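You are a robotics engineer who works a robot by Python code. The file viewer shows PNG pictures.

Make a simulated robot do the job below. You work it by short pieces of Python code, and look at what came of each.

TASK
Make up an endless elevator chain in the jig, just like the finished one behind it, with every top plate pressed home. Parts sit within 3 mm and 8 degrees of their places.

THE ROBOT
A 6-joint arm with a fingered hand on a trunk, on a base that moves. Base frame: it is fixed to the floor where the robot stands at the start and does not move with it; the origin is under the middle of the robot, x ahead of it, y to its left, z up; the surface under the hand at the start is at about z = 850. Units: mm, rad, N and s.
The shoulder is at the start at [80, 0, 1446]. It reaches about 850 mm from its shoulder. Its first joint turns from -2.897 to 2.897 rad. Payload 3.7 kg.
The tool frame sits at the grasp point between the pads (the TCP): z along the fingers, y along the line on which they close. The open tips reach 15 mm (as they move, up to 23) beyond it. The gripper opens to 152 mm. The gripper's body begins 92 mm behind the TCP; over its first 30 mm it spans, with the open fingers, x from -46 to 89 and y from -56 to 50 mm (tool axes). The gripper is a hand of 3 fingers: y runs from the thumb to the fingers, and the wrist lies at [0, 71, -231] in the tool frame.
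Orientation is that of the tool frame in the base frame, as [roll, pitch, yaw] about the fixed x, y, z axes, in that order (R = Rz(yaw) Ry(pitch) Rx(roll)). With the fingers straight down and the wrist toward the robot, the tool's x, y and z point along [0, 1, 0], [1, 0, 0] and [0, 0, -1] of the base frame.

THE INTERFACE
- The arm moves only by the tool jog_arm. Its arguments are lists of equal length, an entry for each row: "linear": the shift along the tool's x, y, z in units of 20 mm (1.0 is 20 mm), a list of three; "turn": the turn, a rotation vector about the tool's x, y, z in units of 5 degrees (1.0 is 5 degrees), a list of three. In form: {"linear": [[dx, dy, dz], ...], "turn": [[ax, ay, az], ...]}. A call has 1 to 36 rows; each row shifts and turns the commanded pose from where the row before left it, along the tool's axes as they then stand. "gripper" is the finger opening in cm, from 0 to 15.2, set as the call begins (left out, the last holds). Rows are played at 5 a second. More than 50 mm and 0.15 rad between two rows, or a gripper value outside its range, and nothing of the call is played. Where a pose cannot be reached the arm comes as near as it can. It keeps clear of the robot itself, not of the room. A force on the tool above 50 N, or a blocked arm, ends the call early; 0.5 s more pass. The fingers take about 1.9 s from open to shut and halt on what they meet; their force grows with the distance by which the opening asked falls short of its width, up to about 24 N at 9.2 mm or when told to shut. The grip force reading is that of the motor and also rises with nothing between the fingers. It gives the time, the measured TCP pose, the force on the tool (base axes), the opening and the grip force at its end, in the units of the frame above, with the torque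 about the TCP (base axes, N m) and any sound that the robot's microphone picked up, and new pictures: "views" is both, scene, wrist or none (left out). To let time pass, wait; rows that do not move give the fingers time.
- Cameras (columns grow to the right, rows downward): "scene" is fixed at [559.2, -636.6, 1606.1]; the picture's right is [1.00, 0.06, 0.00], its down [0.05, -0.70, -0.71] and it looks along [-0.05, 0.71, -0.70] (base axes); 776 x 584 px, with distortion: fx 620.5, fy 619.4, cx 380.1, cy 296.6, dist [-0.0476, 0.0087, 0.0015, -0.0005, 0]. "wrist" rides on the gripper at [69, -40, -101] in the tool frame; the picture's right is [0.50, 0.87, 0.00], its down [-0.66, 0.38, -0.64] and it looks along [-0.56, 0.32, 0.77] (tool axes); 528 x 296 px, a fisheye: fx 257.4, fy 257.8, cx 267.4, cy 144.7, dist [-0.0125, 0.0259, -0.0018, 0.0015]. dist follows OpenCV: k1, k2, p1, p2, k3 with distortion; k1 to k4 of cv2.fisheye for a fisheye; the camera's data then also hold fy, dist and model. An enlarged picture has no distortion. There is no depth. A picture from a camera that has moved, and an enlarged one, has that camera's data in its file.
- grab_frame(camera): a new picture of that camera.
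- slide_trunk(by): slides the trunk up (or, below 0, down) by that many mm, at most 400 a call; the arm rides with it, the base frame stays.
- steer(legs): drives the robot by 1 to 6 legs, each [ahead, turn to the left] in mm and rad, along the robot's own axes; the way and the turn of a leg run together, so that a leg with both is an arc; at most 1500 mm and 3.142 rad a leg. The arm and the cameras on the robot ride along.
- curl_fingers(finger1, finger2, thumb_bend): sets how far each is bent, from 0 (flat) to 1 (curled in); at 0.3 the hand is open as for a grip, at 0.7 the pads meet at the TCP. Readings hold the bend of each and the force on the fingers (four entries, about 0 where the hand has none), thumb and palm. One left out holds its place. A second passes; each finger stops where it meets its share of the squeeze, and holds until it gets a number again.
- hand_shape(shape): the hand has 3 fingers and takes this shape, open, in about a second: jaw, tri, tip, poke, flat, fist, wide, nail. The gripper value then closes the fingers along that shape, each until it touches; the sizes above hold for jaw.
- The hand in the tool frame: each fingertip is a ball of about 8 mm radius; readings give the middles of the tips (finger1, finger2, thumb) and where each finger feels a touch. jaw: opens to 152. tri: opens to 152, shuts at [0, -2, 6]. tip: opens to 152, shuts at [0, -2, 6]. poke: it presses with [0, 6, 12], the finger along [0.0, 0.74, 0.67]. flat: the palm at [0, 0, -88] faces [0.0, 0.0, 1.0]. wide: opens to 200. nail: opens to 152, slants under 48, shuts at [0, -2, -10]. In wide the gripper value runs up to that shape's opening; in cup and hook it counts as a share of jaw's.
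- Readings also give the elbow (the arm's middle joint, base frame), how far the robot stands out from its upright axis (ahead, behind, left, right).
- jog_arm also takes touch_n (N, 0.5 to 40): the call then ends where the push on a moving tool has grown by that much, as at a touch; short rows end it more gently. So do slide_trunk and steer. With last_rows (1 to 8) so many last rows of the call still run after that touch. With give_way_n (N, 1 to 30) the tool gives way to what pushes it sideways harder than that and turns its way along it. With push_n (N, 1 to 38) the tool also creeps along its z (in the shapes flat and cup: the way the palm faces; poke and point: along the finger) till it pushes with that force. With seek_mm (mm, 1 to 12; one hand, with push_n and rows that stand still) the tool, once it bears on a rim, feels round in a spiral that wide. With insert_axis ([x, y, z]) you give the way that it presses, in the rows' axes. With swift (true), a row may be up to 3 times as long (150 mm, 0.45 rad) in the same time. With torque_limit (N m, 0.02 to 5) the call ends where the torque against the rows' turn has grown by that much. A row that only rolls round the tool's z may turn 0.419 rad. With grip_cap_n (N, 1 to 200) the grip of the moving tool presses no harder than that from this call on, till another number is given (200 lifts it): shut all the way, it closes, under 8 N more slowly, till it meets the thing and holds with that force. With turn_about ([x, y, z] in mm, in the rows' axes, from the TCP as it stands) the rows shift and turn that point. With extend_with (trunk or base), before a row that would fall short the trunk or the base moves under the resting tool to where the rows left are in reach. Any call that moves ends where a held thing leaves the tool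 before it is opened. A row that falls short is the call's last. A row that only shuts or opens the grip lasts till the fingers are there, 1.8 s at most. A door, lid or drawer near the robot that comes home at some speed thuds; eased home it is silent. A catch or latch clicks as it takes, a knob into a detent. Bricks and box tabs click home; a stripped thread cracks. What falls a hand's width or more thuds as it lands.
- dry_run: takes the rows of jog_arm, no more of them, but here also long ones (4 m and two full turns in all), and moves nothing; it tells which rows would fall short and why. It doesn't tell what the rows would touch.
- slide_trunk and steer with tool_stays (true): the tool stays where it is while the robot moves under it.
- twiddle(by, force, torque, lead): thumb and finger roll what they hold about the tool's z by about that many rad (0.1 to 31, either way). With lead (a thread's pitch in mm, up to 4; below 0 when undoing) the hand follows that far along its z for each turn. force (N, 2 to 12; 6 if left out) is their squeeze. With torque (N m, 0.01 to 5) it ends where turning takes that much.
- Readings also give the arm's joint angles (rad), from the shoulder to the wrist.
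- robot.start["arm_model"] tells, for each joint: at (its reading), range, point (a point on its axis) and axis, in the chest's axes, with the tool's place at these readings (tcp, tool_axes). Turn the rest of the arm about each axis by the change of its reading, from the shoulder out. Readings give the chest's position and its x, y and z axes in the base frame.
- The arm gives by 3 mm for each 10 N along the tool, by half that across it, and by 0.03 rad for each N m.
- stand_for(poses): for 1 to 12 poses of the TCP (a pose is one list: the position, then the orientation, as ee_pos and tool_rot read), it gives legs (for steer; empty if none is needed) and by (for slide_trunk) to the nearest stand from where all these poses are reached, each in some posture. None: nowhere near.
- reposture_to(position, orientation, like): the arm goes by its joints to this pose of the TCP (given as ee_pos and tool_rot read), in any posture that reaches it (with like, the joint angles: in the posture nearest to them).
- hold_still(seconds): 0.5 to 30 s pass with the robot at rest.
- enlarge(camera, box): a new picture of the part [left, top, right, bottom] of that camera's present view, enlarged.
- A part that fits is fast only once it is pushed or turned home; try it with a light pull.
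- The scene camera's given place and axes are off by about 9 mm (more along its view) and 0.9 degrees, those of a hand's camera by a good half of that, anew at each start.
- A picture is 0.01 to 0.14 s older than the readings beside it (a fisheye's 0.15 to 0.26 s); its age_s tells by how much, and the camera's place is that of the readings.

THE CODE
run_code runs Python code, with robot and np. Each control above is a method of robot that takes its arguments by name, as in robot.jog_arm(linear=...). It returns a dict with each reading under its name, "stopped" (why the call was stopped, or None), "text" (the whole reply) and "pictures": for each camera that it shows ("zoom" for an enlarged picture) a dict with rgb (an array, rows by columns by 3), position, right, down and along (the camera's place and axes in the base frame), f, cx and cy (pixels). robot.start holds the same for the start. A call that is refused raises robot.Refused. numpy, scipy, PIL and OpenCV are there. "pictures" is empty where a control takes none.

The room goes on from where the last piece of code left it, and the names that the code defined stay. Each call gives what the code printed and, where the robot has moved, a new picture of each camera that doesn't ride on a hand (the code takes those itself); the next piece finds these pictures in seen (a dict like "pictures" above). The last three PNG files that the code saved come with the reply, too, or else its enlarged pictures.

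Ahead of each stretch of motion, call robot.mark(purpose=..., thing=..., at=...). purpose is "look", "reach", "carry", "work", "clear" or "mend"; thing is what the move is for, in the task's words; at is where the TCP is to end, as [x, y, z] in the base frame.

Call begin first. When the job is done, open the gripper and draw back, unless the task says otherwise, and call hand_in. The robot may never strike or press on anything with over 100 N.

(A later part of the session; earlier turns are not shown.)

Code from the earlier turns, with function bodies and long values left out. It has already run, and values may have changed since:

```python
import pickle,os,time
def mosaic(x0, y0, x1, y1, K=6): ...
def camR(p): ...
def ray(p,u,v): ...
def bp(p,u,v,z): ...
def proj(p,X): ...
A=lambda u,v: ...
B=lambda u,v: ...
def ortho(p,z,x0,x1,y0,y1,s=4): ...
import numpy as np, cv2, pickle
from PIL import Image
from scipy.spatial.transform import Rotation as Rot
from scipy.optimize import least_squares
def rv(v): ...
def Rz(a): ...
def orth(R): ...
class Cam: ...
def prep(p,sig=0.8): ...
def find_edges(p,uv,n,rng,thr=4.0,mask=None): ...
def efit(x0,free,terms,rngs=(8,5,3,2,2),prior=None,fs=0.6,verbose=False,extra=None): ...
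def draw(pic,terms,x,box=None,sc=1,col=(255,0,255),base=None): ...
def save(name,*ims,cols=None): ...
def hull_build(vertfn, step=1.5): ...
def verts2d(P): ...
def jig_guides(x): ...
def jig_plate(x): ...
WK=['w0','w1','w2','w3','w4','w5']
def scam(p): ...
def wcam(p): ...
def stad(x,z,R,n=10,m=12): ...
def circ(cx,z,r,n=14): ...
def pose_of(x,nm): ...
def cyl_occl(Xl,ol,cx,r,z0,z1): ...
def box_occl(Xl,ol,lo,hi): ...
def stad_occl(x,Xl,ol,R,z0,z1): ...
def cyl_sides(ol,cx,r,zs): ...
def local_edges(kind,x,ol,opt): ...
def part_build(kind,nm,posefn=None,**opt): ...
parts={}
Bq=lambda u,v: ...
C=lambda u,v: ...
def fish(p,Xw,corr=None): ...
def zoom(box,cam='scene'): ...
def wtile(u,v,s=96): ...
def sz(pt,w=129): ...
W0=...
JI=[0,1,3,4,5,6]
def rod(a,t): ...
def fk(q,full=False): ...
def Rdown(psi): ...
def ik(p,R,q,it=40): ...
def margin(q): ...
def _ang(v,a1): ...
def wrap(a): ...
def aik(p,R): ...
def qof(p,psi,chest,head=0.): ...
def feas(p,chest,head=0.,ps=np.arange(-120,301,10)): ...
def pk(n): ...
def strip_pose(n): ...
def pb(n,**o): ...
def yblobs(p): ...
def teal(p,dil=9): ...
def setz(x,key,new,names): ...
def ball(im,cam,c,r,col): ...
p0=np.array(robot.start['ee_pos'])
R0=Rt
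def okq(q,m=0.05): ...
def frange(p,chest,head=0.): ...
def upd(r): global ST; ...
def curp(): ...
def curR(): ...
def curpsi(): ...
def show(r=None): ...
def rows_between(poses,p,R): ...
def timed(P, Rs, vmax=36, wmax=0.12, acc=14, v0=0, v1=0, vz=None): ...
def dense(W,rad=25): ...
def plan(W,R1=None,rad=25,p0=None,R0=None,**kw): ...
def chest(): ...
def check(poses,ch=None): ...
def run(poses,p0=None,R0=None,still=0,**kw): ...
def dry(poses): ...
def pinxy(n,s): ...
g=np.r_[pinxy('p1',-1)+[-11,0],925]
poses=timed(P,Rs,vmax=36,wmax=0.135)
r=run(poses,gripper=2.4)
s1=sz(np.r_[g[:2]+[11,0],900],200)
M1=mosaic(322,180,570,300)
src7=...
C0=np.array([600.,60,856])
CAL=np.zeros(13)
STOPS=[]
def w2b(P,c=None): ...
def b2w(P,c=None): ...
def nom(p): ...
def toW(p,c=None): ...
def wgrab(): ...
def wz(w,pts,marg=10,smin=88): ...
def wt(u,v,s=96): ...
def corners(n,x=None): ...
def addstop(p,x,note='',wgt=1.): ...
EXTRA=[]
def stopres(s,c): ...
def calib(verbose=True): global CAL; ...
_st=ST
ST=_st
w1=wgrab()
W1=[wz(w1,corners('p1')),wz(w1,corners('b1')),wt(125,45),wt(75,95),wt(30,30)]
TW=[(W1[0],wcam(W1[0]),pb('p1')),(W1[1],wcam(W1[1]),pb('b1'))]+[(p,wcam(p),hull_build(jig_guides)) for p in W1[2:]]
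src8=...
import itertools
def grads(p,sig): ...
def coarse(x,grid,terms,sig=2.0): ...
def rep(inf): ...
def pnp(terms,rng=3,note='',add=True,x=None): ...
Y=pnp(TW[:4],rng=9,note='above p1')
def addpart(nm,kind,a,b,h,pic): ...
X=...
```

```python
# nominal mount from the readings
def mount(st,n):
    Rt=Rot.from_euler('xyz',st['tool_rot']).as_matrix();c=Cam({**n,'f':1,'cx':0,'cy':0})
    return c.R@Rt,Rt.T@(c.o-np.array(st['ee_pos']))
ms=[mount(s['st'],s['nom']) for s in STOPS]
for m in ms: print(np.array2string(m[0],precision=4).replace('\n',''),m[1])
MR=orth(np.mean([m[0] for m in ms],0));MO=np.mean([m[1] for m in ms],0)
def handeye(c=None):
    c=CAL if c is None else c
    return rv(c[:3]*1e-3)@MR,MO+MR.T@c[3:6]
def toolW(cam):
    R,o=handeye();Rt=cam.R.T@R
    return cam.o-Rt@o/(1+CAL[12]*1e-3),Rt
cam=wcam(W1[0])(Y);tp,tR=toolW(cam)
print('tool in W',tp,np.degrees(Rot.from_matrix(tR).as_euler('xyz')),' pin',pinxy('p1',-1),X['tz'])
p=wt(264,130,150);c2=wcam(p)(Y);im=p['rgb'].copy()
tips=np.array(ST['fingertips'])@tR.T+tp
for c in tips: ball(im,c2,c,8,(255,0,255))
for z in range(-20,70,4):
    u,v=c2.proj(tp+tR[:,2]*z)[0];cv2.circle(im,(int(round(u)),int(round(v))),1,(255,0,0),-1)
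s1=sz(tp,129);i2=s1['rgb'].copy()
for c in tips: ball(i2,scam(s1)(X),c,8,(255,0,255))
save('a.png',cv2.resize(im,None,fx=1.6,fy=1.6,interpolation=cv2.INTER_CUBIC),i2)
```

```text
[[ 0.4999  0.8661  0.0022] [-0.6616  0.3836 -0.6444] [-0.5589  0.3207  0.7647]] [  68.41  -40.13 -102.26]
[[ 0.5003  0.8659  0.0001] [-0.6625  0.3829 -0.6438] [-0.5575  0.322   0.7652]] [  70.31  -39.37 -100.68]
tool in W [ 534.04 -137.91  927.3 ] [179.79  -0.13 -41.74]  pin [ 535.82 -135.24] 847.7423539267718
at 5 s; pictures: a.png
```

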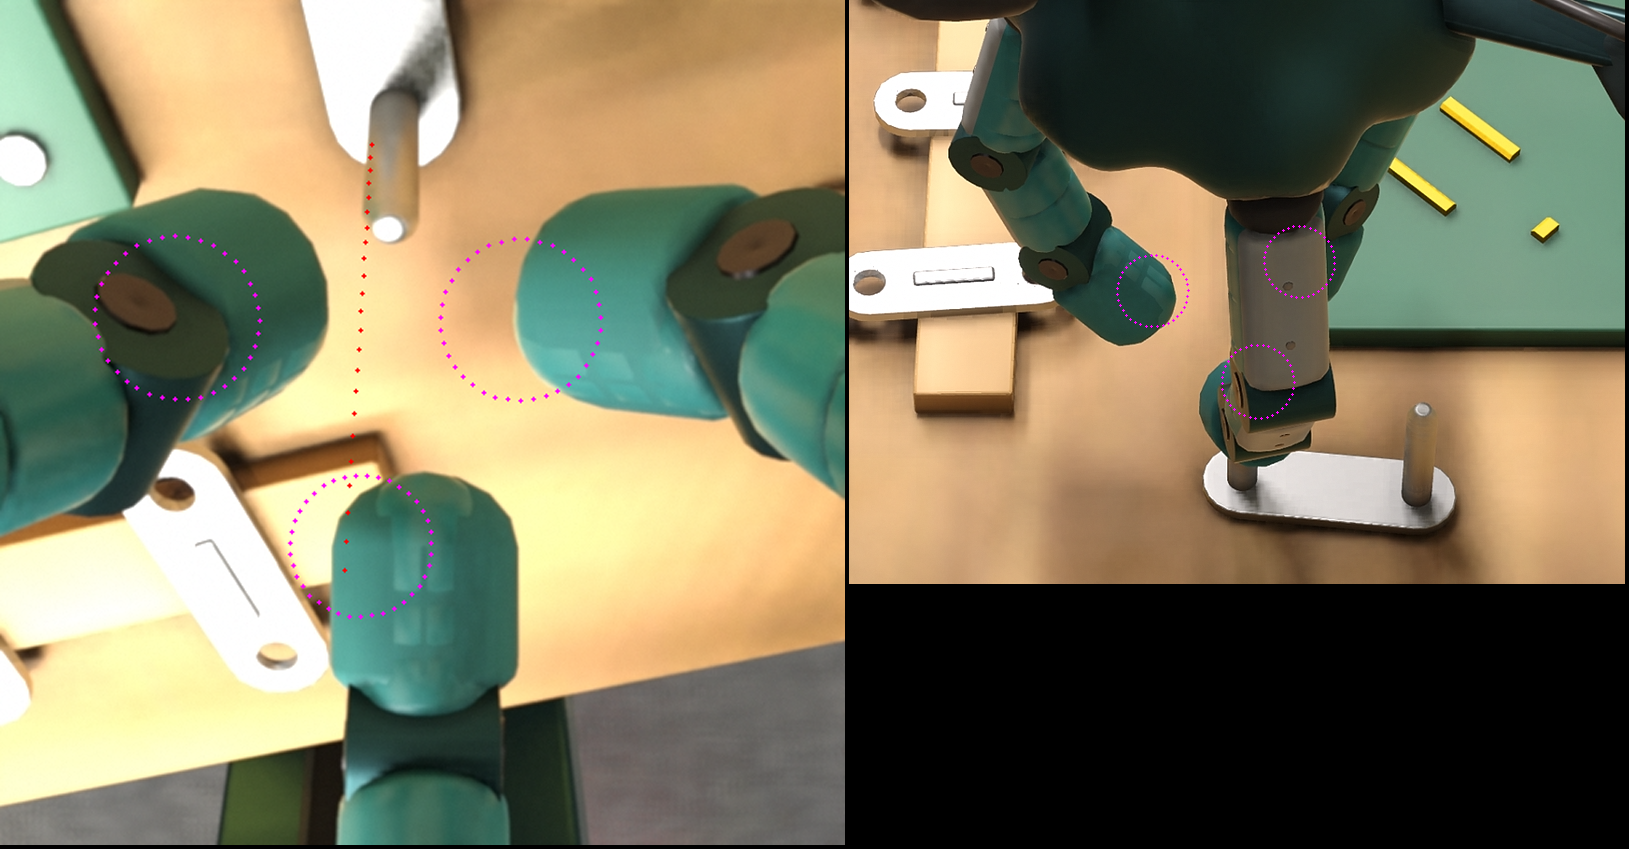

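```python
def setcam(p,cam):
    p.update(position=cam.o.copy(),right=cam.R[0].copy(),down=cam.R[1].copy(),along=cam.R[2].copy());return p
setcam(p,cam);c2=Cam(p);im=p['rgb'].copy()
for c in tips: ball(im,c2,c,8,(255,0,255))
for z in range(-20,70,4):
    u,v=c2.proj(tp+tR[:,2]*z)[0];cv2.circle(im,(int(round(u)),int(round(v))),1,(255,0,0),-1)
pl=setcam(wt(143,122,88),cam);pr=setcam(wt(378,125,88),cam);pl2=setcam(wt(212,105,88),cam);pr2=setcam(wt(320,100,88),cam);pm=setcam(wt(264,240,110),cam)
save('a.png',cv2.resize(im,None,fx=1.6,fy=1.6,interpolation=cv2.INTER_CUBIC),pm['rgb'])
save('b.png',pl['rgb'],pr['rgb'],pl2['rgb'],pr2['rgb'],cols=2)
for s in STOPS:
    t,R=fk(np.array(s['st']['joint angles'])[JI]);t=t+s['st']['chest position']
    c=Cam(s['nom']);print(t,s['st']['ee_pos'],c.o-(c.R.T@MR)@np.array([69.3,-40,-101.3]))
```

```text
[537.07  27.83 922.36] [535.6, 28.0, 922.5] [535.39  27.02 923.48]
[ 526.12 -136.97  925.52] [525.1, -136.6, 925.3] [ 525.44 -137.87  924.65]
at 5 s; pictures: a.png, b.png
```

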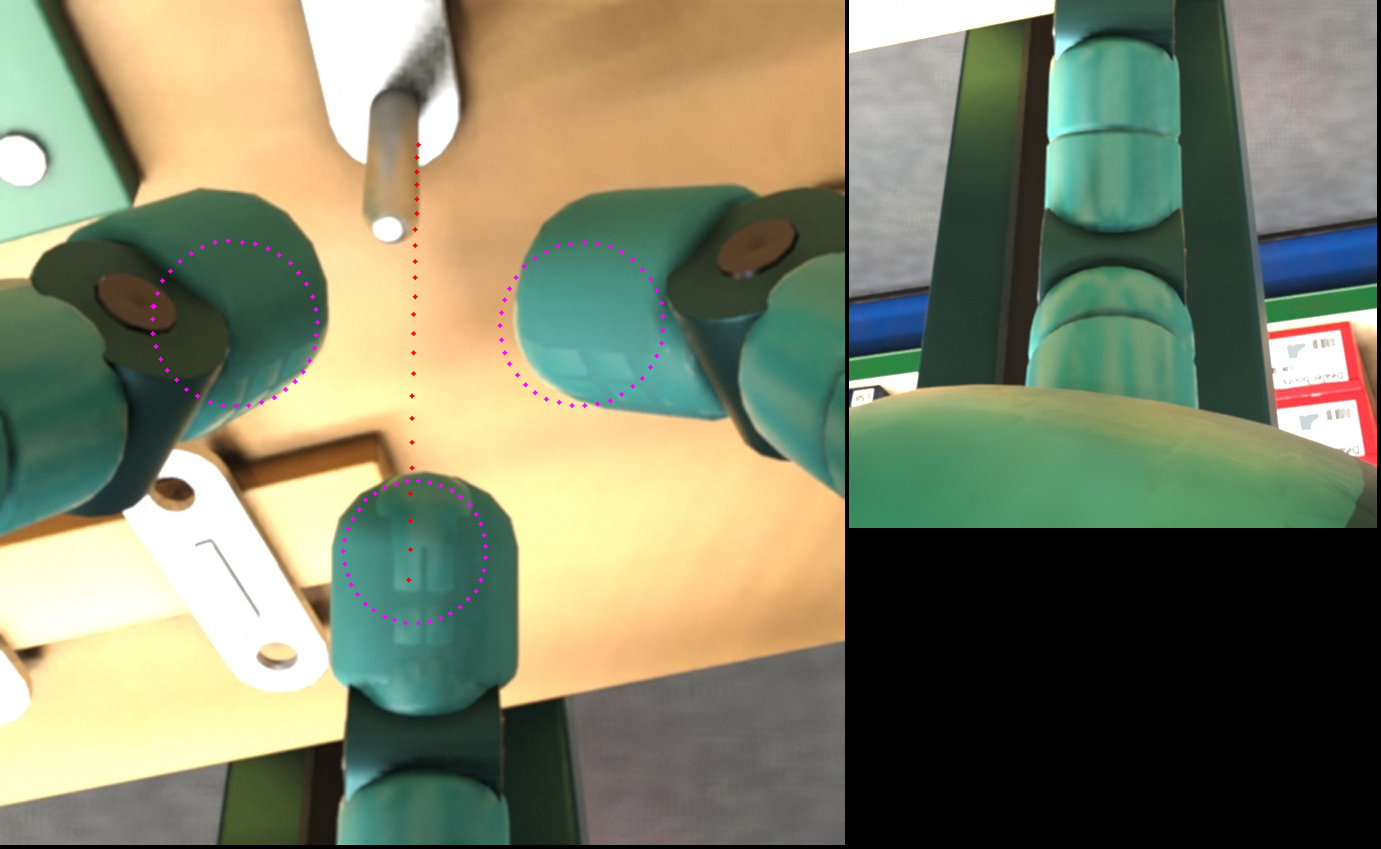

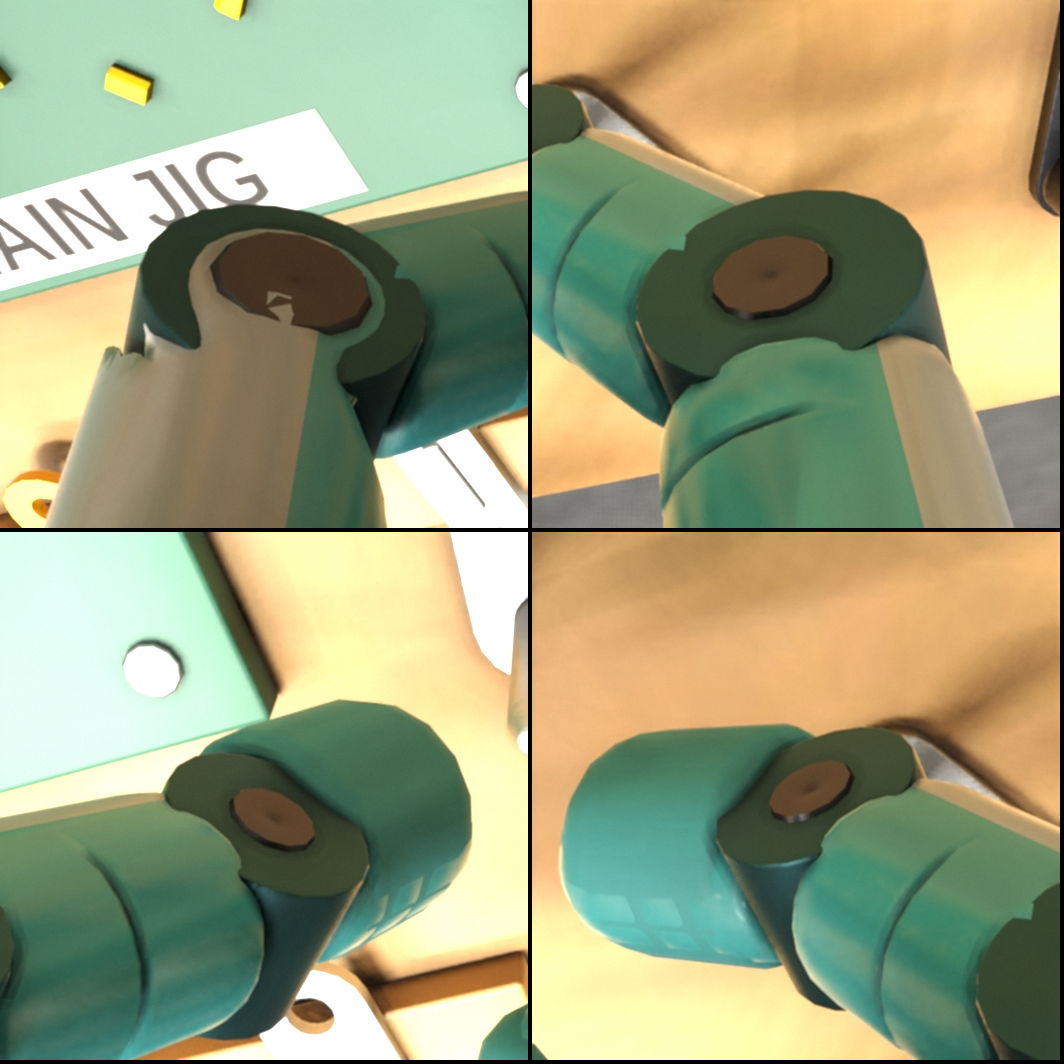

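```python
def toolcam(p,c):
    R,o=handeye(c);return Cam(dict(position=o,right=R[0],down=R[1],along=R[2],f=p['f'],cx=p['cx'],cy=p['cy']))
e2=np.array([np.cos(np.radians(150)),np.sin(np.radians(150)),0])
def symcon(pp,u,v,r):
    def f(c):
        cm=toolcam(pp,c);d=cm.ray(u,v);t=(r-cm.o@e2)/(d@e2);Pq=cm.o+d*t
        return [np.cross(e2,[0,0,1])@Pq/0.25]
    return f
EXTRA[:]=[symcon(p,425/1.6,560/1.6,21),symcon(p,422.5/1.6,310/1.6,-8),symcon(pm,265,130,38),symcon(pm,263,360,50)]
for s in STOPS: s['w']=np.array([.6,.6,.4,1,1,.4])
calib();print([round(e(CAL)[0]*.25,2) for e in EXTRA])
CURCAM=cam
tp,tR=toolW(CURCAM);print(tp,np.degrees(Rot.from_matrix(tR).as_euler('xyz')))
src9=r'''
def cmd_run(poses,still=0,**kw):
    global CP,CR
    l,t=rows_between(poses,CP,CR)
    l+=[[0,0,0]]*still;t+=[[0,0,0]]*still
    r=upd(robot.jog_arm(linear=l,turn=t,**kw));show(r)
    if poses: CP,CR=poses[-1][0].copy(),poses[-1][1].copy()
    if r['stopped'] or 'push_n' in kw or 'give_way_n' in kw:
        print('   TEXT:',[s for s in r['text'].split('\n') if ':' not in s[:28] or s.startswith('stop')]);CP=curp()-OFF
    print('   reading-cmd',curp()-CP)
    return r
def cplan(W,R1=None,**kw): return plan(W,R1,p0=CP,R0=CR,**kw)
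def dW(d): return (1+CAL[12]*1e-3)*rv(CAL[6:9]*1e-3)@np.array(d,float)
def slowz(zlow,v=5,k=0.45): return lambda P:v+k*np.maximum(P[:,2]-zlow,0)
'''
open('mot2.py','w').write(src9);exec(src9)
CP,CR=poses[-1][0].copy(),poses[-1][1].copy();OFF=np.zeros(3)
goal=np.r_[pinxy('p1',-1),X['tz']+33];d=dW(goal-tp);print(d)
tgt=CP+d
ps=cplan([CP+[d[0],d[1],-14],tgt],rad=10,vmax=14,acc=7);print(check(ps))
robot.mark(purpose='reach',thing='pin link',at=tgt.tolist())
r=cmd_run(ps)
```

```text
CAL [ -2.5   -8.02  -1.31   0.78   2.7   -3.34   2.3   -0.51   7.28 -10.57  -0.49  -0.24 -10.74]
 sd [1.78 3.45 3.37 0.55 1.71 2.25 1.17 1.18 5.74 0.91 1.21 2.45 6.32]
   [-0.25 -0.34  1.02  1.65 -1.52  8.77] start
   [ 0.25  0.34 -1.44  3.72  0.28 -9.55] above p1
[np.float64(0.17), np.float64(0.01), np.float64(0.03), np.float64(-0.14)]
[ 533.77 -138.99  927.39] [179.79  -0.16 -41.97]
[  2.03   3.83 -46.14]
rows 6 margins [2.42 1.59 1.06 2.18 0.51 1.11] elbow x 239 maxdq 0.05
t6.1 pos [528.2, -131.1, 880.5] rot [179.97   0.11 -42.  ] F [0.3, -0.2, 0.5] M [0.01, -0.03, -0.02] w 23.2 gf 0.1 ff [0.1, 0.0, 0.0, 0.1, 0.1, 0.1] stop None
   reading-cmd [1.29 0.33 1.55]
at 6 s; pictures: scene
```

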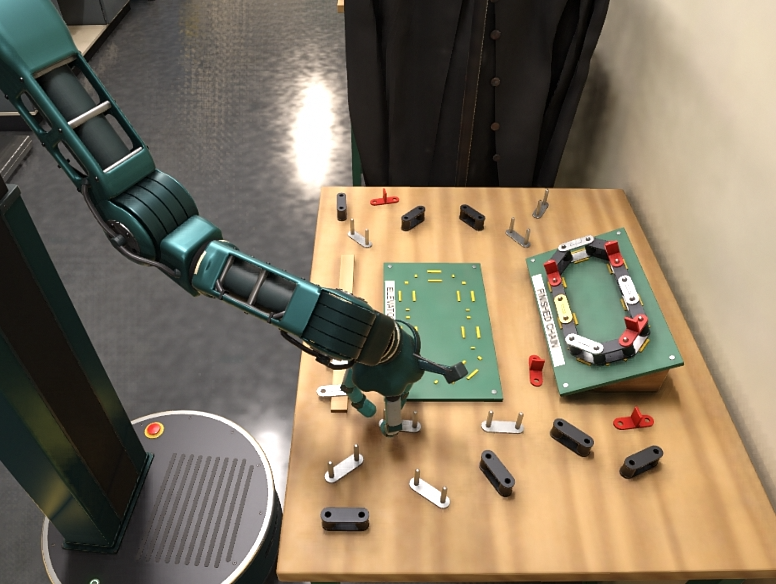

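```python
src10=r'''
FM=np.zeros((296,528),np.uint8)
for poly in ([(84,296),(84,250),(108,135),(116,108),(150,102),(170,125),(165,296)],[(352,125),(375,104),(405,110),(420,160),(438,260),(440,296),(356,296)],[(240,296),(243,185),(283,185),(288,296)],[(80,296),(80,266),(445,266),(445,296)]):
    cv2.fillPoly(FM,[np.array(poly)],1)
FK_=dict(f=257.4,fy=257.8,cx=267.4,cy=144.7,dist=[-0.0125,0.0259,-0.0018,0.0015])
def handmask(p):
    H,W=p['rgb'].shape[:2];u,v=np.meshgrid(np.arange(W),np.arange(H));a=(u-p['cx'])/p['f'];b=(v-p['cy'])/p['f']
    r=np.hypot(a,b)+1e-9;th=np.arctan(r);k=FK_['dist'];td=th*(1+k[0]*th**2+k[1]*th**4+k[2]*th**6+k[3]*th**8)
    m=cv2.remap(FM,(FK_['f']*td*a/r+FK_['cx']).astype(np.float32),(FK_['fy']*td*b/r+FK_['cy']).astype(np.float32),cv2.INTER_NEAREST)
    return (m>0)|teal(p)
def mkcam(R,o): return Cam(dict(position=o,right=R[0],down=R[1],along=R[2],f=1,cx=0,cy=0))
def cam_from_tool(tp,tR):
    R,o=handeye();return mkcam(R@tR.T,tp+tR@o/(1+CAL[12]*1e-3))
def predict_tool(p=None,R=None):
    # tool pose in W expected for a commanded pose, from the last fix
    p=CP if p is None else p;R=CR if R is None else R
    fp,fR,cp,cR=FIX;Rw=rv(CAL[6:9]*1e-3)
    return fp+Rw.T@(p-cp)/(1+CAL[12]*1e-3),Rw.T@R@cR.T@Rw@fR
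def cmd_for(tp,tR):
    fp,fR,cp,cR=FIX;Rw=rv(CAL[6:9]*1e-3)
    return cp+dW(tp-fp),orth(Rw@tR@fR.T@Rw.T@cR)
def wpic(): 
    return {**FK_,'position':CURCAM.o,'right':CURCAM.R[0],'down':CURCAM.R[1],'along':CURCAM.R[2]}
def wt(u,v,s=96):
    p=wtile(u,v,s);p['nom']=nom(p);setcam(p,CURCAM);p['mask']=handmask(p);p['k']=1.5;return p
def wz(pts,marg=8,smin=88):
    uv=fish(wpic(),pts);lo=np.maximum(uv.min(0),0);hi=np.minimum(uv.max(0),[528,296]);c=(lo+hi)/2
    return wt(c[0],c[1],int(min(290,max(smin,(hi-lo).max()+2*marg))))
def wvis(P,m=6):
    uv=fish(wpic(),P);ok=(uv[:,0]>25)&(uv[:,0]<503)&(uv[:,1]>m)&(uv[:,1]<296-m)
    i=np.clip(uv.astype(int),0,[527,295]);return ok&(FM[i[:,1],i[:,0]]==0),uv
HELD=None
def occluder(excl=()):
    L=[(n,parts[n],*pose_of(X,n)) for n in parts if n not in excl and n!=HELD]
    def f(P,cam):
        out=np.zeros(len(P),bool)
        for n,k,R,t in L:
            if np.linalg.norm(P[:,:2]-t[:2],axis=1).min()>130: continue
            Xl=(P-t)@R;ol=(cam.o-t)@R
            out|=stad_occl(X,Xl,ol,X['Rb']+0.4,0.3,X['bh'] if k=='blk' else 3)
            if k=='pin':
                for s in(-1,1): out|=cyl_occl(Xl,ol,s*X['P']/2,4.2,1,38)
            if k=='red': out|=box_occl(Xl,ol,(-2.5,-10,1),(2.5,10,27.5))
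        return out
    return f
def pb(n,**o):
    o.setdefault('occl',occluder([n]));return part_build(parts[n],n,**o)
_GV={}
def guides_fixed(x):
    key=tuple(x[k] for k in('P','gh','gc','gt','gw','ge','gl','gs','ja','jx','jy','jz'))
    if key not in _GV: _GV[key]=jig_guides(x)
    return _GV[key]
def gb(occl=None):
    hb=hull_build(guides_fixed);oc=occl or occluder()
    def build(x,cam):
        f=hb(x,cam)
        if f is None: return None
        keep=~oc(f(x)[0],cam)
        return lambda y:tuple(a[keep] for a in f(y))
    return build
def locate(note='',rng=2.25,excl=(),nt=6,fig='loc.png',maxd=230,add=True,guides=True):
    global CURCAM,FIX,LT
    CURCAM=cam_from_tool(*predict_tool())
    cand=[]
    if guides:
        G=guides_fixed(X).mean(1);ok,uv=wvis(G);ok&=~occluder()(G+[0,0,1],CURCAM)
        cand+=[(uv[i],(2. if i%4<2 else 1.)*(150/np.linalg.norm(G[i]-CURCAM.o))**2) for i in np.where(ok)[0] if np.linalg.norm(G[i]-CURCAM.o)<maxd+60]
    names=[n for n in parts if n not in excl and n!=HELD]
    for n in names:
        R,t=pose_of(X,n);Pq=np.array([[s*21,0,{'pin':15,'blk':22}.get(parts[n],3)] for s in(-1,1)])@R.T+t
        ok,uv=wvis(Pq);dd=np.linalg.norm(t-CURCAM.o)
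        if dd<maxd+60: cand+=[(u,3*(150/dd)**2) for u,o in zip(uv,ok) if o]
    U=np.array([c[0] for c in cand]);w=np.array([c[1] for c in cand]);tiles=[]
    for _ in range(nt):
        if w.max()<=0: break
        ins=np.abs(U[:,None]-U[None]).max(2)<38;i=(ins@w).argmax();m=ins[i]&(w>0);c=(U[m].min(0)+U[m].max(0))/2
        tiles.append(wt(c[0],c[1],110));w=np.where(np.abs(U-c).max(1)<46,0,w)
    T=[]
    for p in tiles:
        cm=Cam(p)
        def inside(Pq): 
            uv=cm.proj(Pq);return (((uv>0)&(uv<528)).all(1)&((Pq-cm.o)@cm.R[2]>10)&(np.linalg.norm(Pq-cm.o,axis=1)<maxd+100)).sum()
        if guides and inside(guides_fixed(X).mean(1)): T.append((p,wcam(p),gb()))
        T+=[(p,wcam(p),pb(n)) for n in names if inside(corners(n))>=3]
    y=pnp(T,rng=rng,note=note,add=False)
    cam=wcam(tiles[0])(y)
    if add: 
        addstop(tiles[0],y,note,np.array([.6,.6,.4,1,1,.4]));STOPS[-1].update(cp=CP.copy(),cR=CR.copy())
    if fig: save(fig,*[draw(p,T,y) for p in tiles],cols=3)
    p0,R0=predict_tool();CURCAM=cam
    for p in tiles: setcam(p,cam)
    tp,tR=toolW(cam);FIX=(tp,tR,CP.copy(),CR.copy());LT=(tiles,T)
    print('  tool in W',tp,np.degrees(Rot.from_matrix(tR).as_euler('xyz')),'vs predicted',tp-p0,1e3*Rot.from_matrix(tR@R0.T).as_rotvec())
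    return tp,tR
'''
open('loc.py','w').write(src10);exec(src10)
FIX=(tp,tR,poses[-1][0].copy(),poses[-1][1].copy())
STOPS[1].update(cp=FIX[2],cR=FIX[3]);STOPS[0].update(cp=p0.copy(),cR=R0.copy())
t=time.time();tp,tR=locate('at p1');print(time.time()-t,goal-tp)
p=wt(264,105,130);save('b.png',cv2.resize(p['rgb'],None,fx=1.5,fy=1.5,interpolation=cv2.INTER_CUBIC))
```

```text
fit n 609 inl 0.91 med 0.40 [0.61, 0.56, 0.25, 0.53, 0.41, 0.35, 0.56, 0.35]
  pnp [ 4.97 20.63 -6.01  0.83  2.38 -0.29] sd [0.47 0.19 0.16 0.04 0.08 0.02]
  tool in W [ 534.15 -132.94  882.91] [-179.77    0.43  -43.  ] vs predicted [-1.67  2.31  2.17] [ 12.69   2.25 -17.9 ]
10.380232095718384 [ 1.67 -2.31 -2.17]
at 6 s; pictures: loc.png, b.png
```

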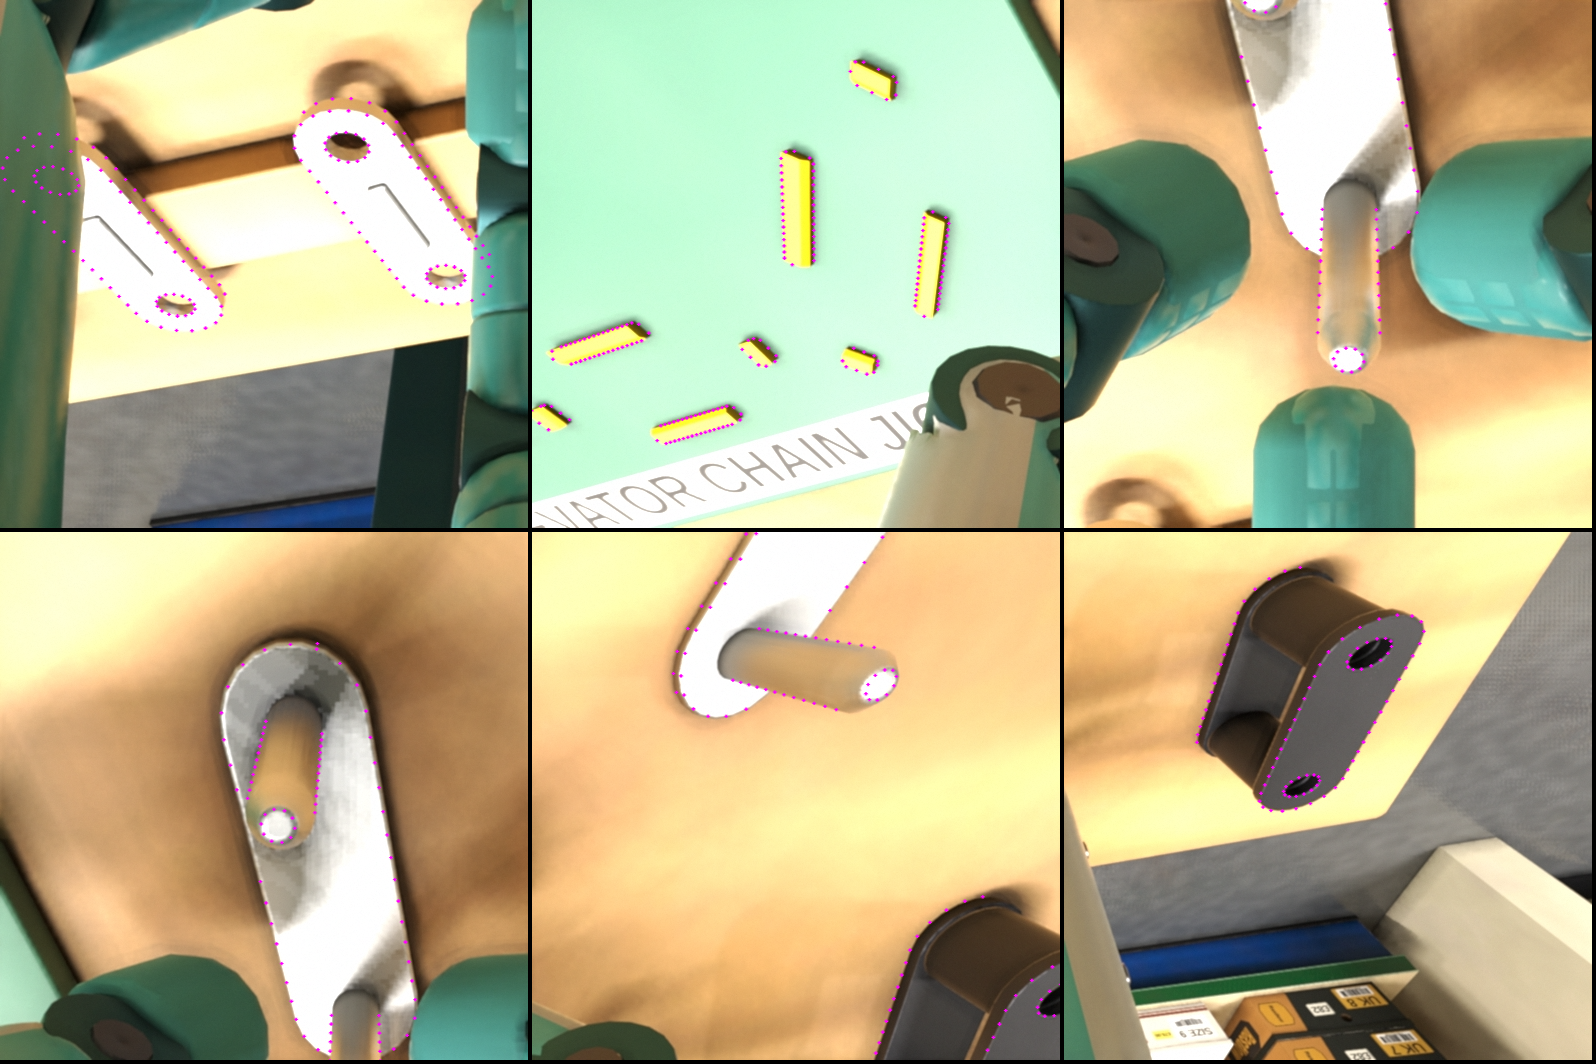

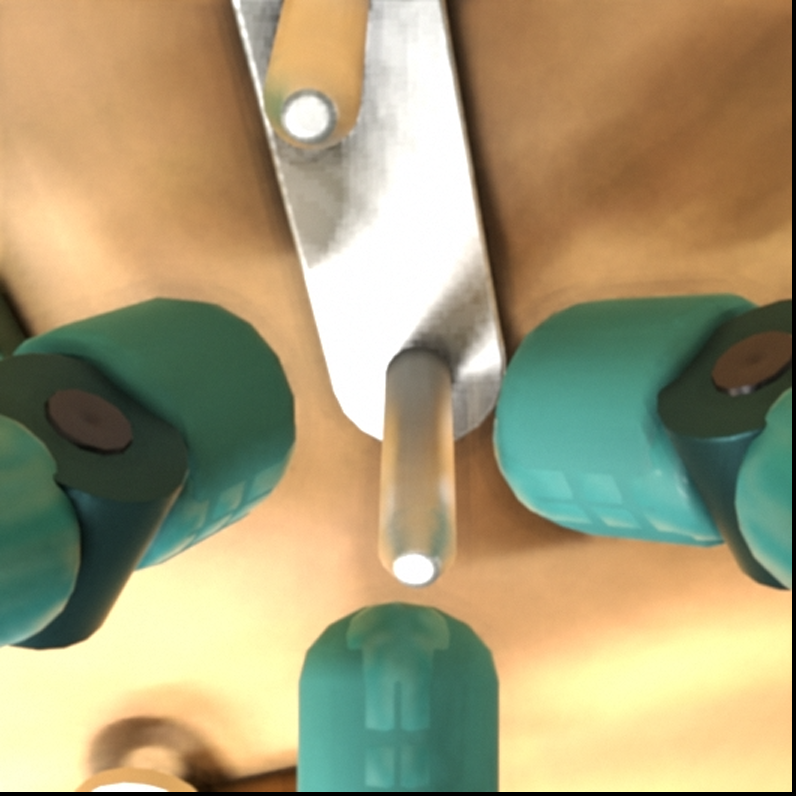

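```python
np.set_printoptions(precision=3)
def qtrue(s):
    tp,tR=toolW(mkcam(s['R'],s['o']));return aik(w2b(tp)-[0,0,1445],rv(CAL[6:9]*1e-3)@tR)
for s in STOPS:
    qc=aik(s['cp']-[0,0,1445],s['cR']);qr=np.array(s['st']['joint angles'])[JI]
    print(s['note'],'cmd',qc,'\n    read-cmd',1e3*(qr-qc),'\n    true-read',1e3*(qtrue(s)-qr))
TRAJ=[aik(p-[0,0,1445],R) for p,R in [(p0,R0)]+poses+ps]
print(np.diff(np.array(TRAJ)[-11:],axis=0)*1e3)
np.set_printoptions(precision=2)
```

```text
start cmd [-0.053  0.853  0.487  0.039 -2.037  0.057] 
    read-cmd [  0.778  23.026 -51.142  -1.658  25.875  -1.122] 
    true-read [  0.675 -18.614  40.274   4.937 -21.497   9.723]
above p1 cmd [ 0.441  0.435  1.288  0.665 -1.505  1.893] 
    read-cmd [ 3.788  4.535 -7.069  2.06   1.674 -2.827] 
    true-read [ 0.652  1.729  0.146 -1.568 -8.    -7.988]
at p1 cmd [ 0.431  0.448  1.091  0.68  -1.354  1.785] 
    read-cmd [-0.368  5.892 -5.449  1.425 -1.549 -0.982] 
    true-read [ 6.456 -7.924 18.542  4.122 -9.663 15.3  ]
[[ 26.881 -36.948  45.819  34.186  27.81   99.861]
 [ 24.831 -36.366  42.384  31.592  25.664  92.276]
 [ 15.373 -24.682  26.267  19.563  15.879  57.144]
 [  5.284 -10.292   9.031   6.723   5.457  19.641]
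 [ -2.055   0.002 -11.069   0.071   9.963  -5.242]
 [ -4.823   0.543 -31.243   0.756  27.106 -15.249]
 [ -2.93    2.115 -48.589   2.997  38.315 -26.665]
 [ -0.036   3.999 -52.232   4.848  37.796 -30.356]
 [  0.      4.144 -38.655   4.213  26.929 -21.992]
 [  0.      1.839 -14.83    1.749  10.113  -8.341]]
at 6 s; pictures: none, as the robot has not moved
```

```python
r=upd(robot.hold_still(seconds=0.5));show(r)
old=STOPS[1:];del STOPS[1:]
tp,tR=locate('at p1 settled',rng=3.75,fig=None);print(goal-tp)
STOPS[0]['w']=np.array([.6,.6,.4,1,1,.6]);STOPS[1]['w']=STOPS[0]['w']
calib();tp,tR=toolW(CURCAM);FIX=(tp,tR,CP.copy(),CR.copy());print(tp,np.degrees(Rot.from_matrix(tR).as_euler('xyz')),goal-tp)
p=wt(264,105,130);save('b.png',cv2.resize(p['rgb'],None,fx=1.5,fy=1.5,interpolation=cv2.INTER_CUBIC))
```

```text
t6.6 pos [528.3, -131.3, 880.8] rot [-179.91    0.    -42.  ] F [0.1, 1.0, 0.7] M [0.01, -0.01, 0.0] w 23.2 gf 0.0 ff [0.0, 0.1, 0.0, 0.0, 0.0, 0.0] stop None
  fit n 755 inl 0.91 med 0.29 [0.64, 0.61, 0.21, 0.51, 0.4, 0.32, 0.63, 0.21, 0.49]
  pnp [-1.54 -1.16 -0.26 -0.05 -1.54  1.43] sd [0.36 0.15 0.11 0.03 0.06 0.02]
  tool in W [ 534.54 -133.13  880.7 ] [-179.77    0.32  -42.96] vs predicted [ 0.38 -0.19 -2.21] [-1.36 -1.27  0.55]
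[ 1.29 -2.12  0.04]
CAL [  0.52  -1.18  -0.82   1.72   2.29  -3.26  -0.46   0.27  12.68 -10.61  -0.34  -0.06 -10.17]
 sd [1.78 3.43 3.34 0.54 1.71 2.2  1.18 1.18 5.08 0.88 1.15 2.44 6.36]
   [-0.34 -0.45  0.53 -0.95  1.04 -0.67] start
   [ 0.34  0.45 -0.92 -1.14 -0.01  0.47] at p1 settled
[ 534.64 -133.12  880.84] [-179.96    0.01  -42.73] [ 1.19 -2.12 -0.1 ]
at 7 s; pictures: scene, b.png
```

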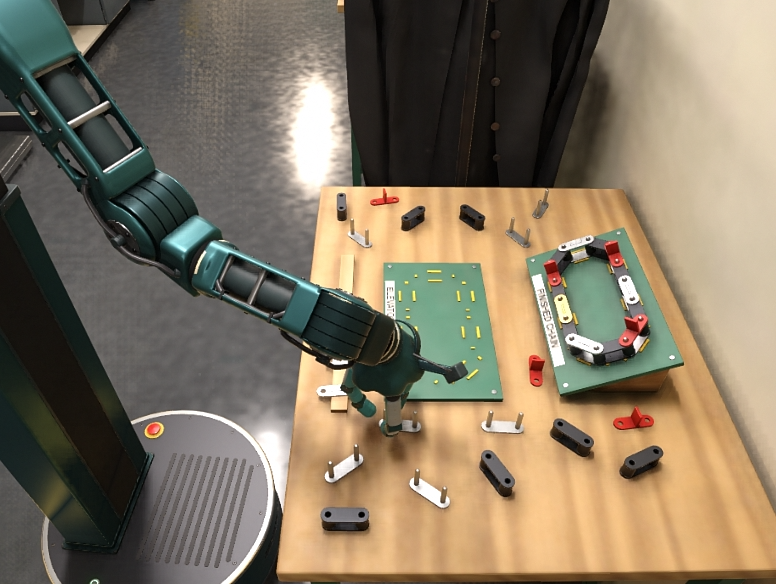

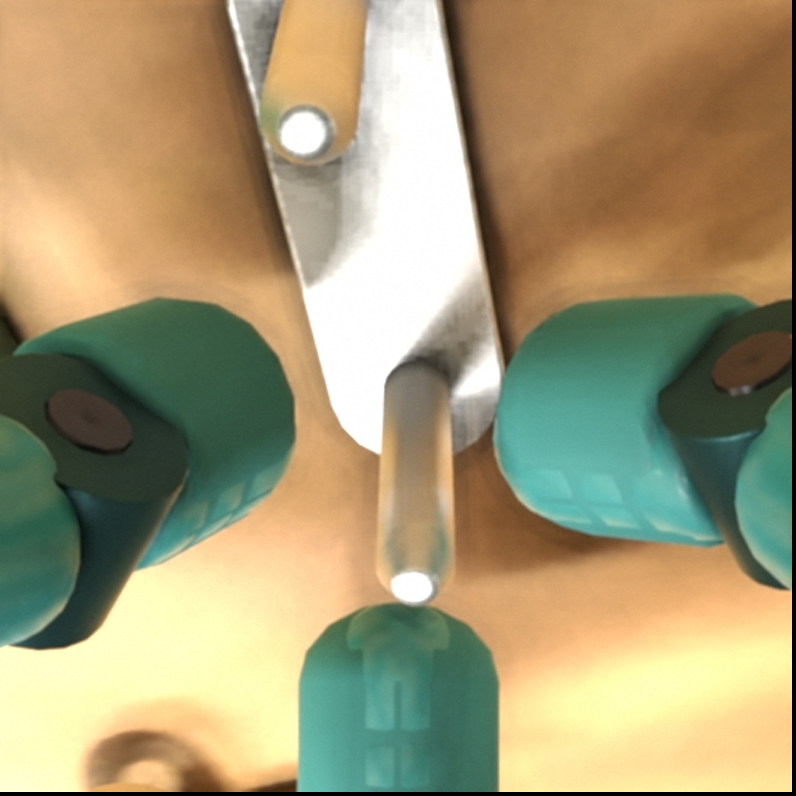

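```python
d=dW(goal-tp);d[2]=0
r=cmd_run([(CP+d,CR)])
r=cmd_run([],still=4,gripper=0.15);print(r['fingertips'],r['bend']);print(r['text'])
tp,tR=locate('p1 gripped',excl=['p1'],fig=None)
p=wz(corners('p1'),marg=14);s1=sz(tp)
T=[(p,wcam(p),pb('p1')),(s1,scam(s1),pb('p1'))]
save('b.png',draw(p,T,X,sc=1.5),draw(s1,T,X,sc=1.2))
```

```text
t7.1 pos [530.1, -132.8, 880.5] rot [-179.91    0.11  -42.  ] F [0.0, -0.5, -0.6] M [0.05, 0.01, 0.02] w 23.2 gf 0.1 ff [0.1, 0.1, 0.0, 0.0, 0.0, 0.0] stop None
   reading-cmd [1.99 0.71 1.55]
t8.7 pos [530.2, -132.9, 880.1] rot [179.97   0.   -42.  ] F [0.4, 0.5, 0.7] M [-0.01, 0.0, 0.0] w 1.1 gf 16.5 ff [15.7, 14.2, 0.0, 0.0, 14.5, 0.0] stop None
   reading-cmd [2.09 0.61 1.15]
[[9.0, 5.1, 6.1], [-7.9, 5.2, 5.2], [-0.2, -4.6, 5.3]] [0.69, 0.7, 0.7]
clock: 8.7
ee_pos: [530.2, -132.9, 880.1]
tool_rot: [3.141, 0.0, -0.733]
contact_force: [0.4, 0.5, 0.7]
mean force: [0.14, -0.31, -0.01]
moment: [-0.01, 0.0, 0.0]
grip_width: 1.1
grasp_force: 16.5
shape: jaw
bend: [0.69, 0.7, 0.7]
finger forces: [15.7, 14.2, 0.0, 0.0, 14.5, 0.0]
fingertips: [[9.0, 5.1, 6.1], [-7.9, 5.2, 5.2], [-0.2, -4.6, 5.3]]
touch: [[3.9, 4.7, 6.6], [-3.9, 4.0, 5.8], [1.2, 0.2, 5.2]]
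joint angles: [0.435, 0.461, 0.0, 1.073, 0.682, -1.353, 1.778]
elbow: [248.4, -78.3, 1154.7]
joints allow a turn about the tool's z of: [1.047, -0.873]
trunk travel left (down, up): [-806.0, 34.0]
robot x, y, heading: [1.8, 0.5, -0.002]
stands out: [638.0, 268.0, 304.0, 304.0]
chest position: [0.2, 0.4, 1445.1]
chest axes: [[1.0, 0.0, 0.0], [0.0, 1.0, 0.0], [0.0, 0.0, 1.0]]
  fit n 853 inl 0.94 med 0.28 [0.57, 0.67, 0.18, 0.49, 0.55, 0.25, 0.57, 0.31, 0.18]
  pnp [-0.59  0.6   0.09  0.28 -0.29  0.57] sd [0.27 0.15 0.09 0.04 0.05 0.01]
  tool in W [ 535.7  -135.42  880.17] [-179.92    0.    -42.75] vs predicted [-0.13 -0.18 -0.66] [ 0.38 -0.69 -0.32]
at 9 s; pictures: scene, b.png
```

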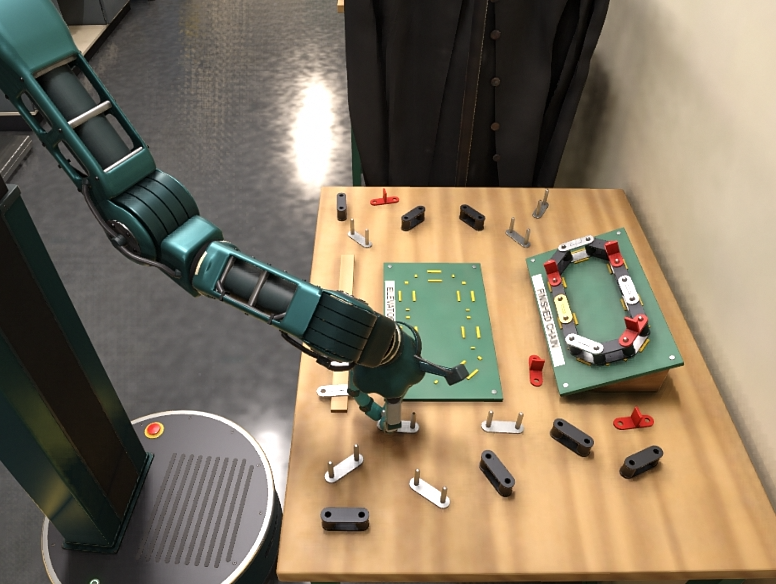

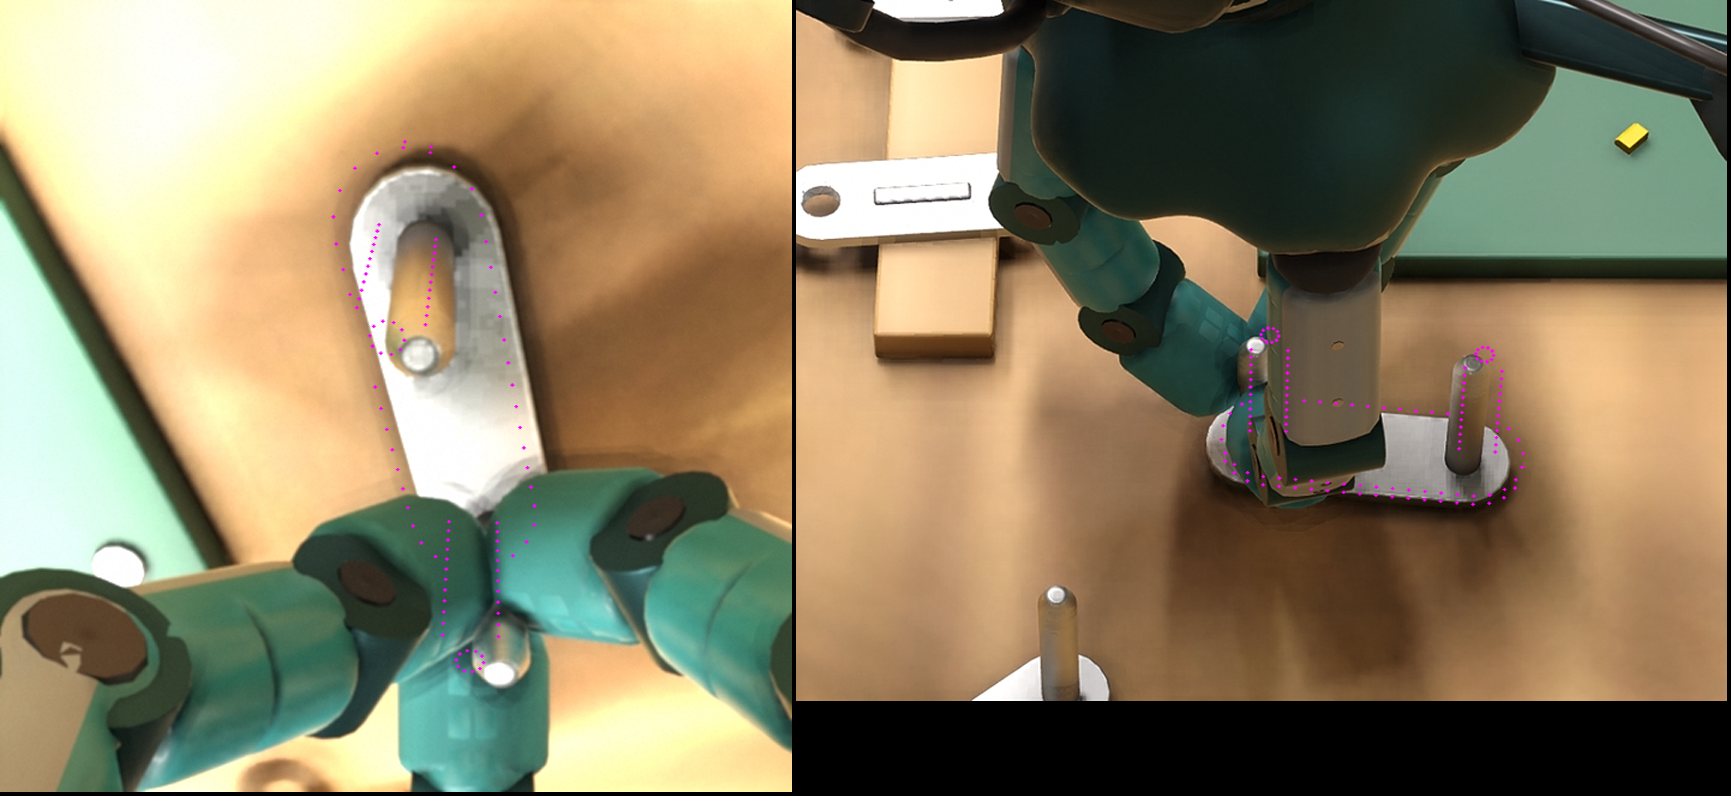

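```python
src11=r'''
def steal(p):
    h=cv2.cvtColor(p['rgb'],cv2.COLOR_RGB2HSV);m=((h[...,0]>=82)&(h[...,0]<=102)&(h[...,1]>90)).astype(np.uint8)
    m=cv2.morphologyEx(m,cv2.MORPH_OPEN,np.ones((3,3),np.uint8));return cv2.dilate(m,np.ones((9,9),np.uint8))>0
def setpose(x,n,R,t):
    a=np.arctan2(R[1,0],R[0,0]);v=Rot.from_matrix(Rz(-a)@R).as_rotvec()
    x[n+'x'],x[n+'y'],x[n+'z']=t;x[n+'a']=a+v[2];x[n+'r'],x[n+'p']=v[:2]
def fingerocc(P,cam):
    # rough capsules for the fingers, for the scene camera
    tp,tR=FIX[:2];out=np.zeros(len(P),bool);d=cam.o-P;d/=np.linalg.norm(d,axis=1)[:,None]
    for tip,ang in zip(np.array(ST['fingertips']),(30,150,270)):
        e=np.array([np.cos(np.radians(ang)),np.sin(np.radians(ang)),0]);knee=e*(47+0.15*np.hypot(*tip[:2]))+[0,0,-32];base=e*38+[0,0,-90]
        for a,b in((tip+e*2,knee),(knee,base)):
            for s in np.linspace(0,1,9):
                c=tp+tR@(a+(b-a)*s);v=c-P;t=(v*d).sum(1)
                out|=(t>0)&(np.linalg.norm(v-t[:,None]*d,axis=1)<11.5)
    return out
def fitpart(n,rng=0,dof='xyzarp',fig='held.png',scene=True,wrist=True,tiltsd=0.05,zsd=3,arng=0,xysd=None,**o):
    global X,HT
    for k in 'rp': X.setdefault(n+k,0.)
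    X.setdefault(n+'z',X['tz']);T=[];pics=[];oc=occluder([n])
    if wrist:
        c=corners(n);uv=fish(wpic(),c);ext=(np.minimum(uv.max(0),[528,296])-np.maximum(uv.min(0),0)).max()
        for p in ([wz(c,marg=10)] if ext<105 else [wz(c[:4],marg=22),wz(c[4:],marg=22)]):
            T.append((p,wcam(p),pb(n,**o)));pics.append(p)
    if scene:
        s=sz(pose_of(X,n)[1]+[0,0,10]);s['mask']=steal(s);pics.append(s)
        T.append((s,scam(s),pb(n,**{**o,'occl':(lambda P,c:oc(P,c)|fingerocc(P,c)) if wrist else oc})))
    x=dict(X)
    if rng:
        g={n+'x':np.arange(-rng,rng+.01,0.6),n+'y':np.arange(-rng,rng+.01,0.6)}
        if arng: g[n+'a']=np.radians(np.arange(-arng,arng+.01,1.5))
        x=coarse(x,g,T,2.0)
    pr={n+'r':(x[n+'r'],tiltsd),n+'p':(x[n+'p'],tiltsd),n+'z':(x[n+'z'],zsd)}
    x,inf=efit(x,[n+k for k in dof],T,rngs=(6,4,3,2),prior={k:v for k,v in pr.items() if k[-1] in dof});rep(inf)
    print('  %s moved'%n,np.array([x[n+k]-X[n+k] for k in 'xyz']),'dyaw %.2f'%np.degrees(x[n+'a']-X[n+'a']),'| pos',np.array([x[n+k] for k in 'xyz']),'yaw %.2f roll %.2f pitch %.2f'%tuple(np.degrees([x[n+k] for k in 'arp'])),'sd',np.array([inf['sd'][n+k]*(57.3 if k in 'arp' else 1) for k in dof]))
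    X=x;HT=(pics,T)
    if fig: save(fig,*[draw(p,T,X) if p.get('k') else draw(p,T,X,[120,28,656,556]) for p in pics])
def sethold(n):
    global HELD,HREL
    HELD=n;R,t=pose_of(X,n);tp,tR=FIX[:2];HREL=(tR.T@R,tR.T@(t-tp))
    print('  in tool: centre',HREL[1],'axis %.1f'%np.degrees(np.arctan2(HREL[0][1,0],HREL[0][0,0])),'up',HREL[0][:,2])
def carryhold():
    tp,tR=FIX[:2];setpose(X,HELD,tR@HREL[0],tp+tR@HREL[1])
def tool_for(R,t):
    tR=R@HREL[0].T;return t-tR@HREL[1],tR
def slot(i,j):
    V=verts2d(X['P'])@Rz(X['ja'])[:2,:2].T+[X['jx'],X['jy']];a,b=V[i%14],V[j%14]
    return (a+b)/2,np.arctan2(*(b-a)[::-1])
def nearang(a,ref): return ref+(a-ref+np.pi/2)%np.pi-np.pi/2
'''
open('held.py','w').write(src11);exec(src11)
fitpart('p1',rng=4.2);sethold('p1')
print('pin in tool',HREL[0]@[-21,0,27]+HREL[1])
```

```text
fit n 136 inl 0.82 med 0.43 [0.75, 0.38, 0.42]
  p1 moved [-2.87 -1.67  0.65] dyaw 0.82 | pos [ 553.81 -137.66  848.39] yaw -1.21 roll 2.02 pitch 0.58 sd [0.05 0.05 0.11 0.1  0.09 0.11]
  in tool: centre [ 14.82 -10.61  31.8 ] axis -41.5 up [ 0.03  0.02 -1.  ]
pin in tool [-0.06  3.82  4.58]
at 9 s; pictures: held.png
```

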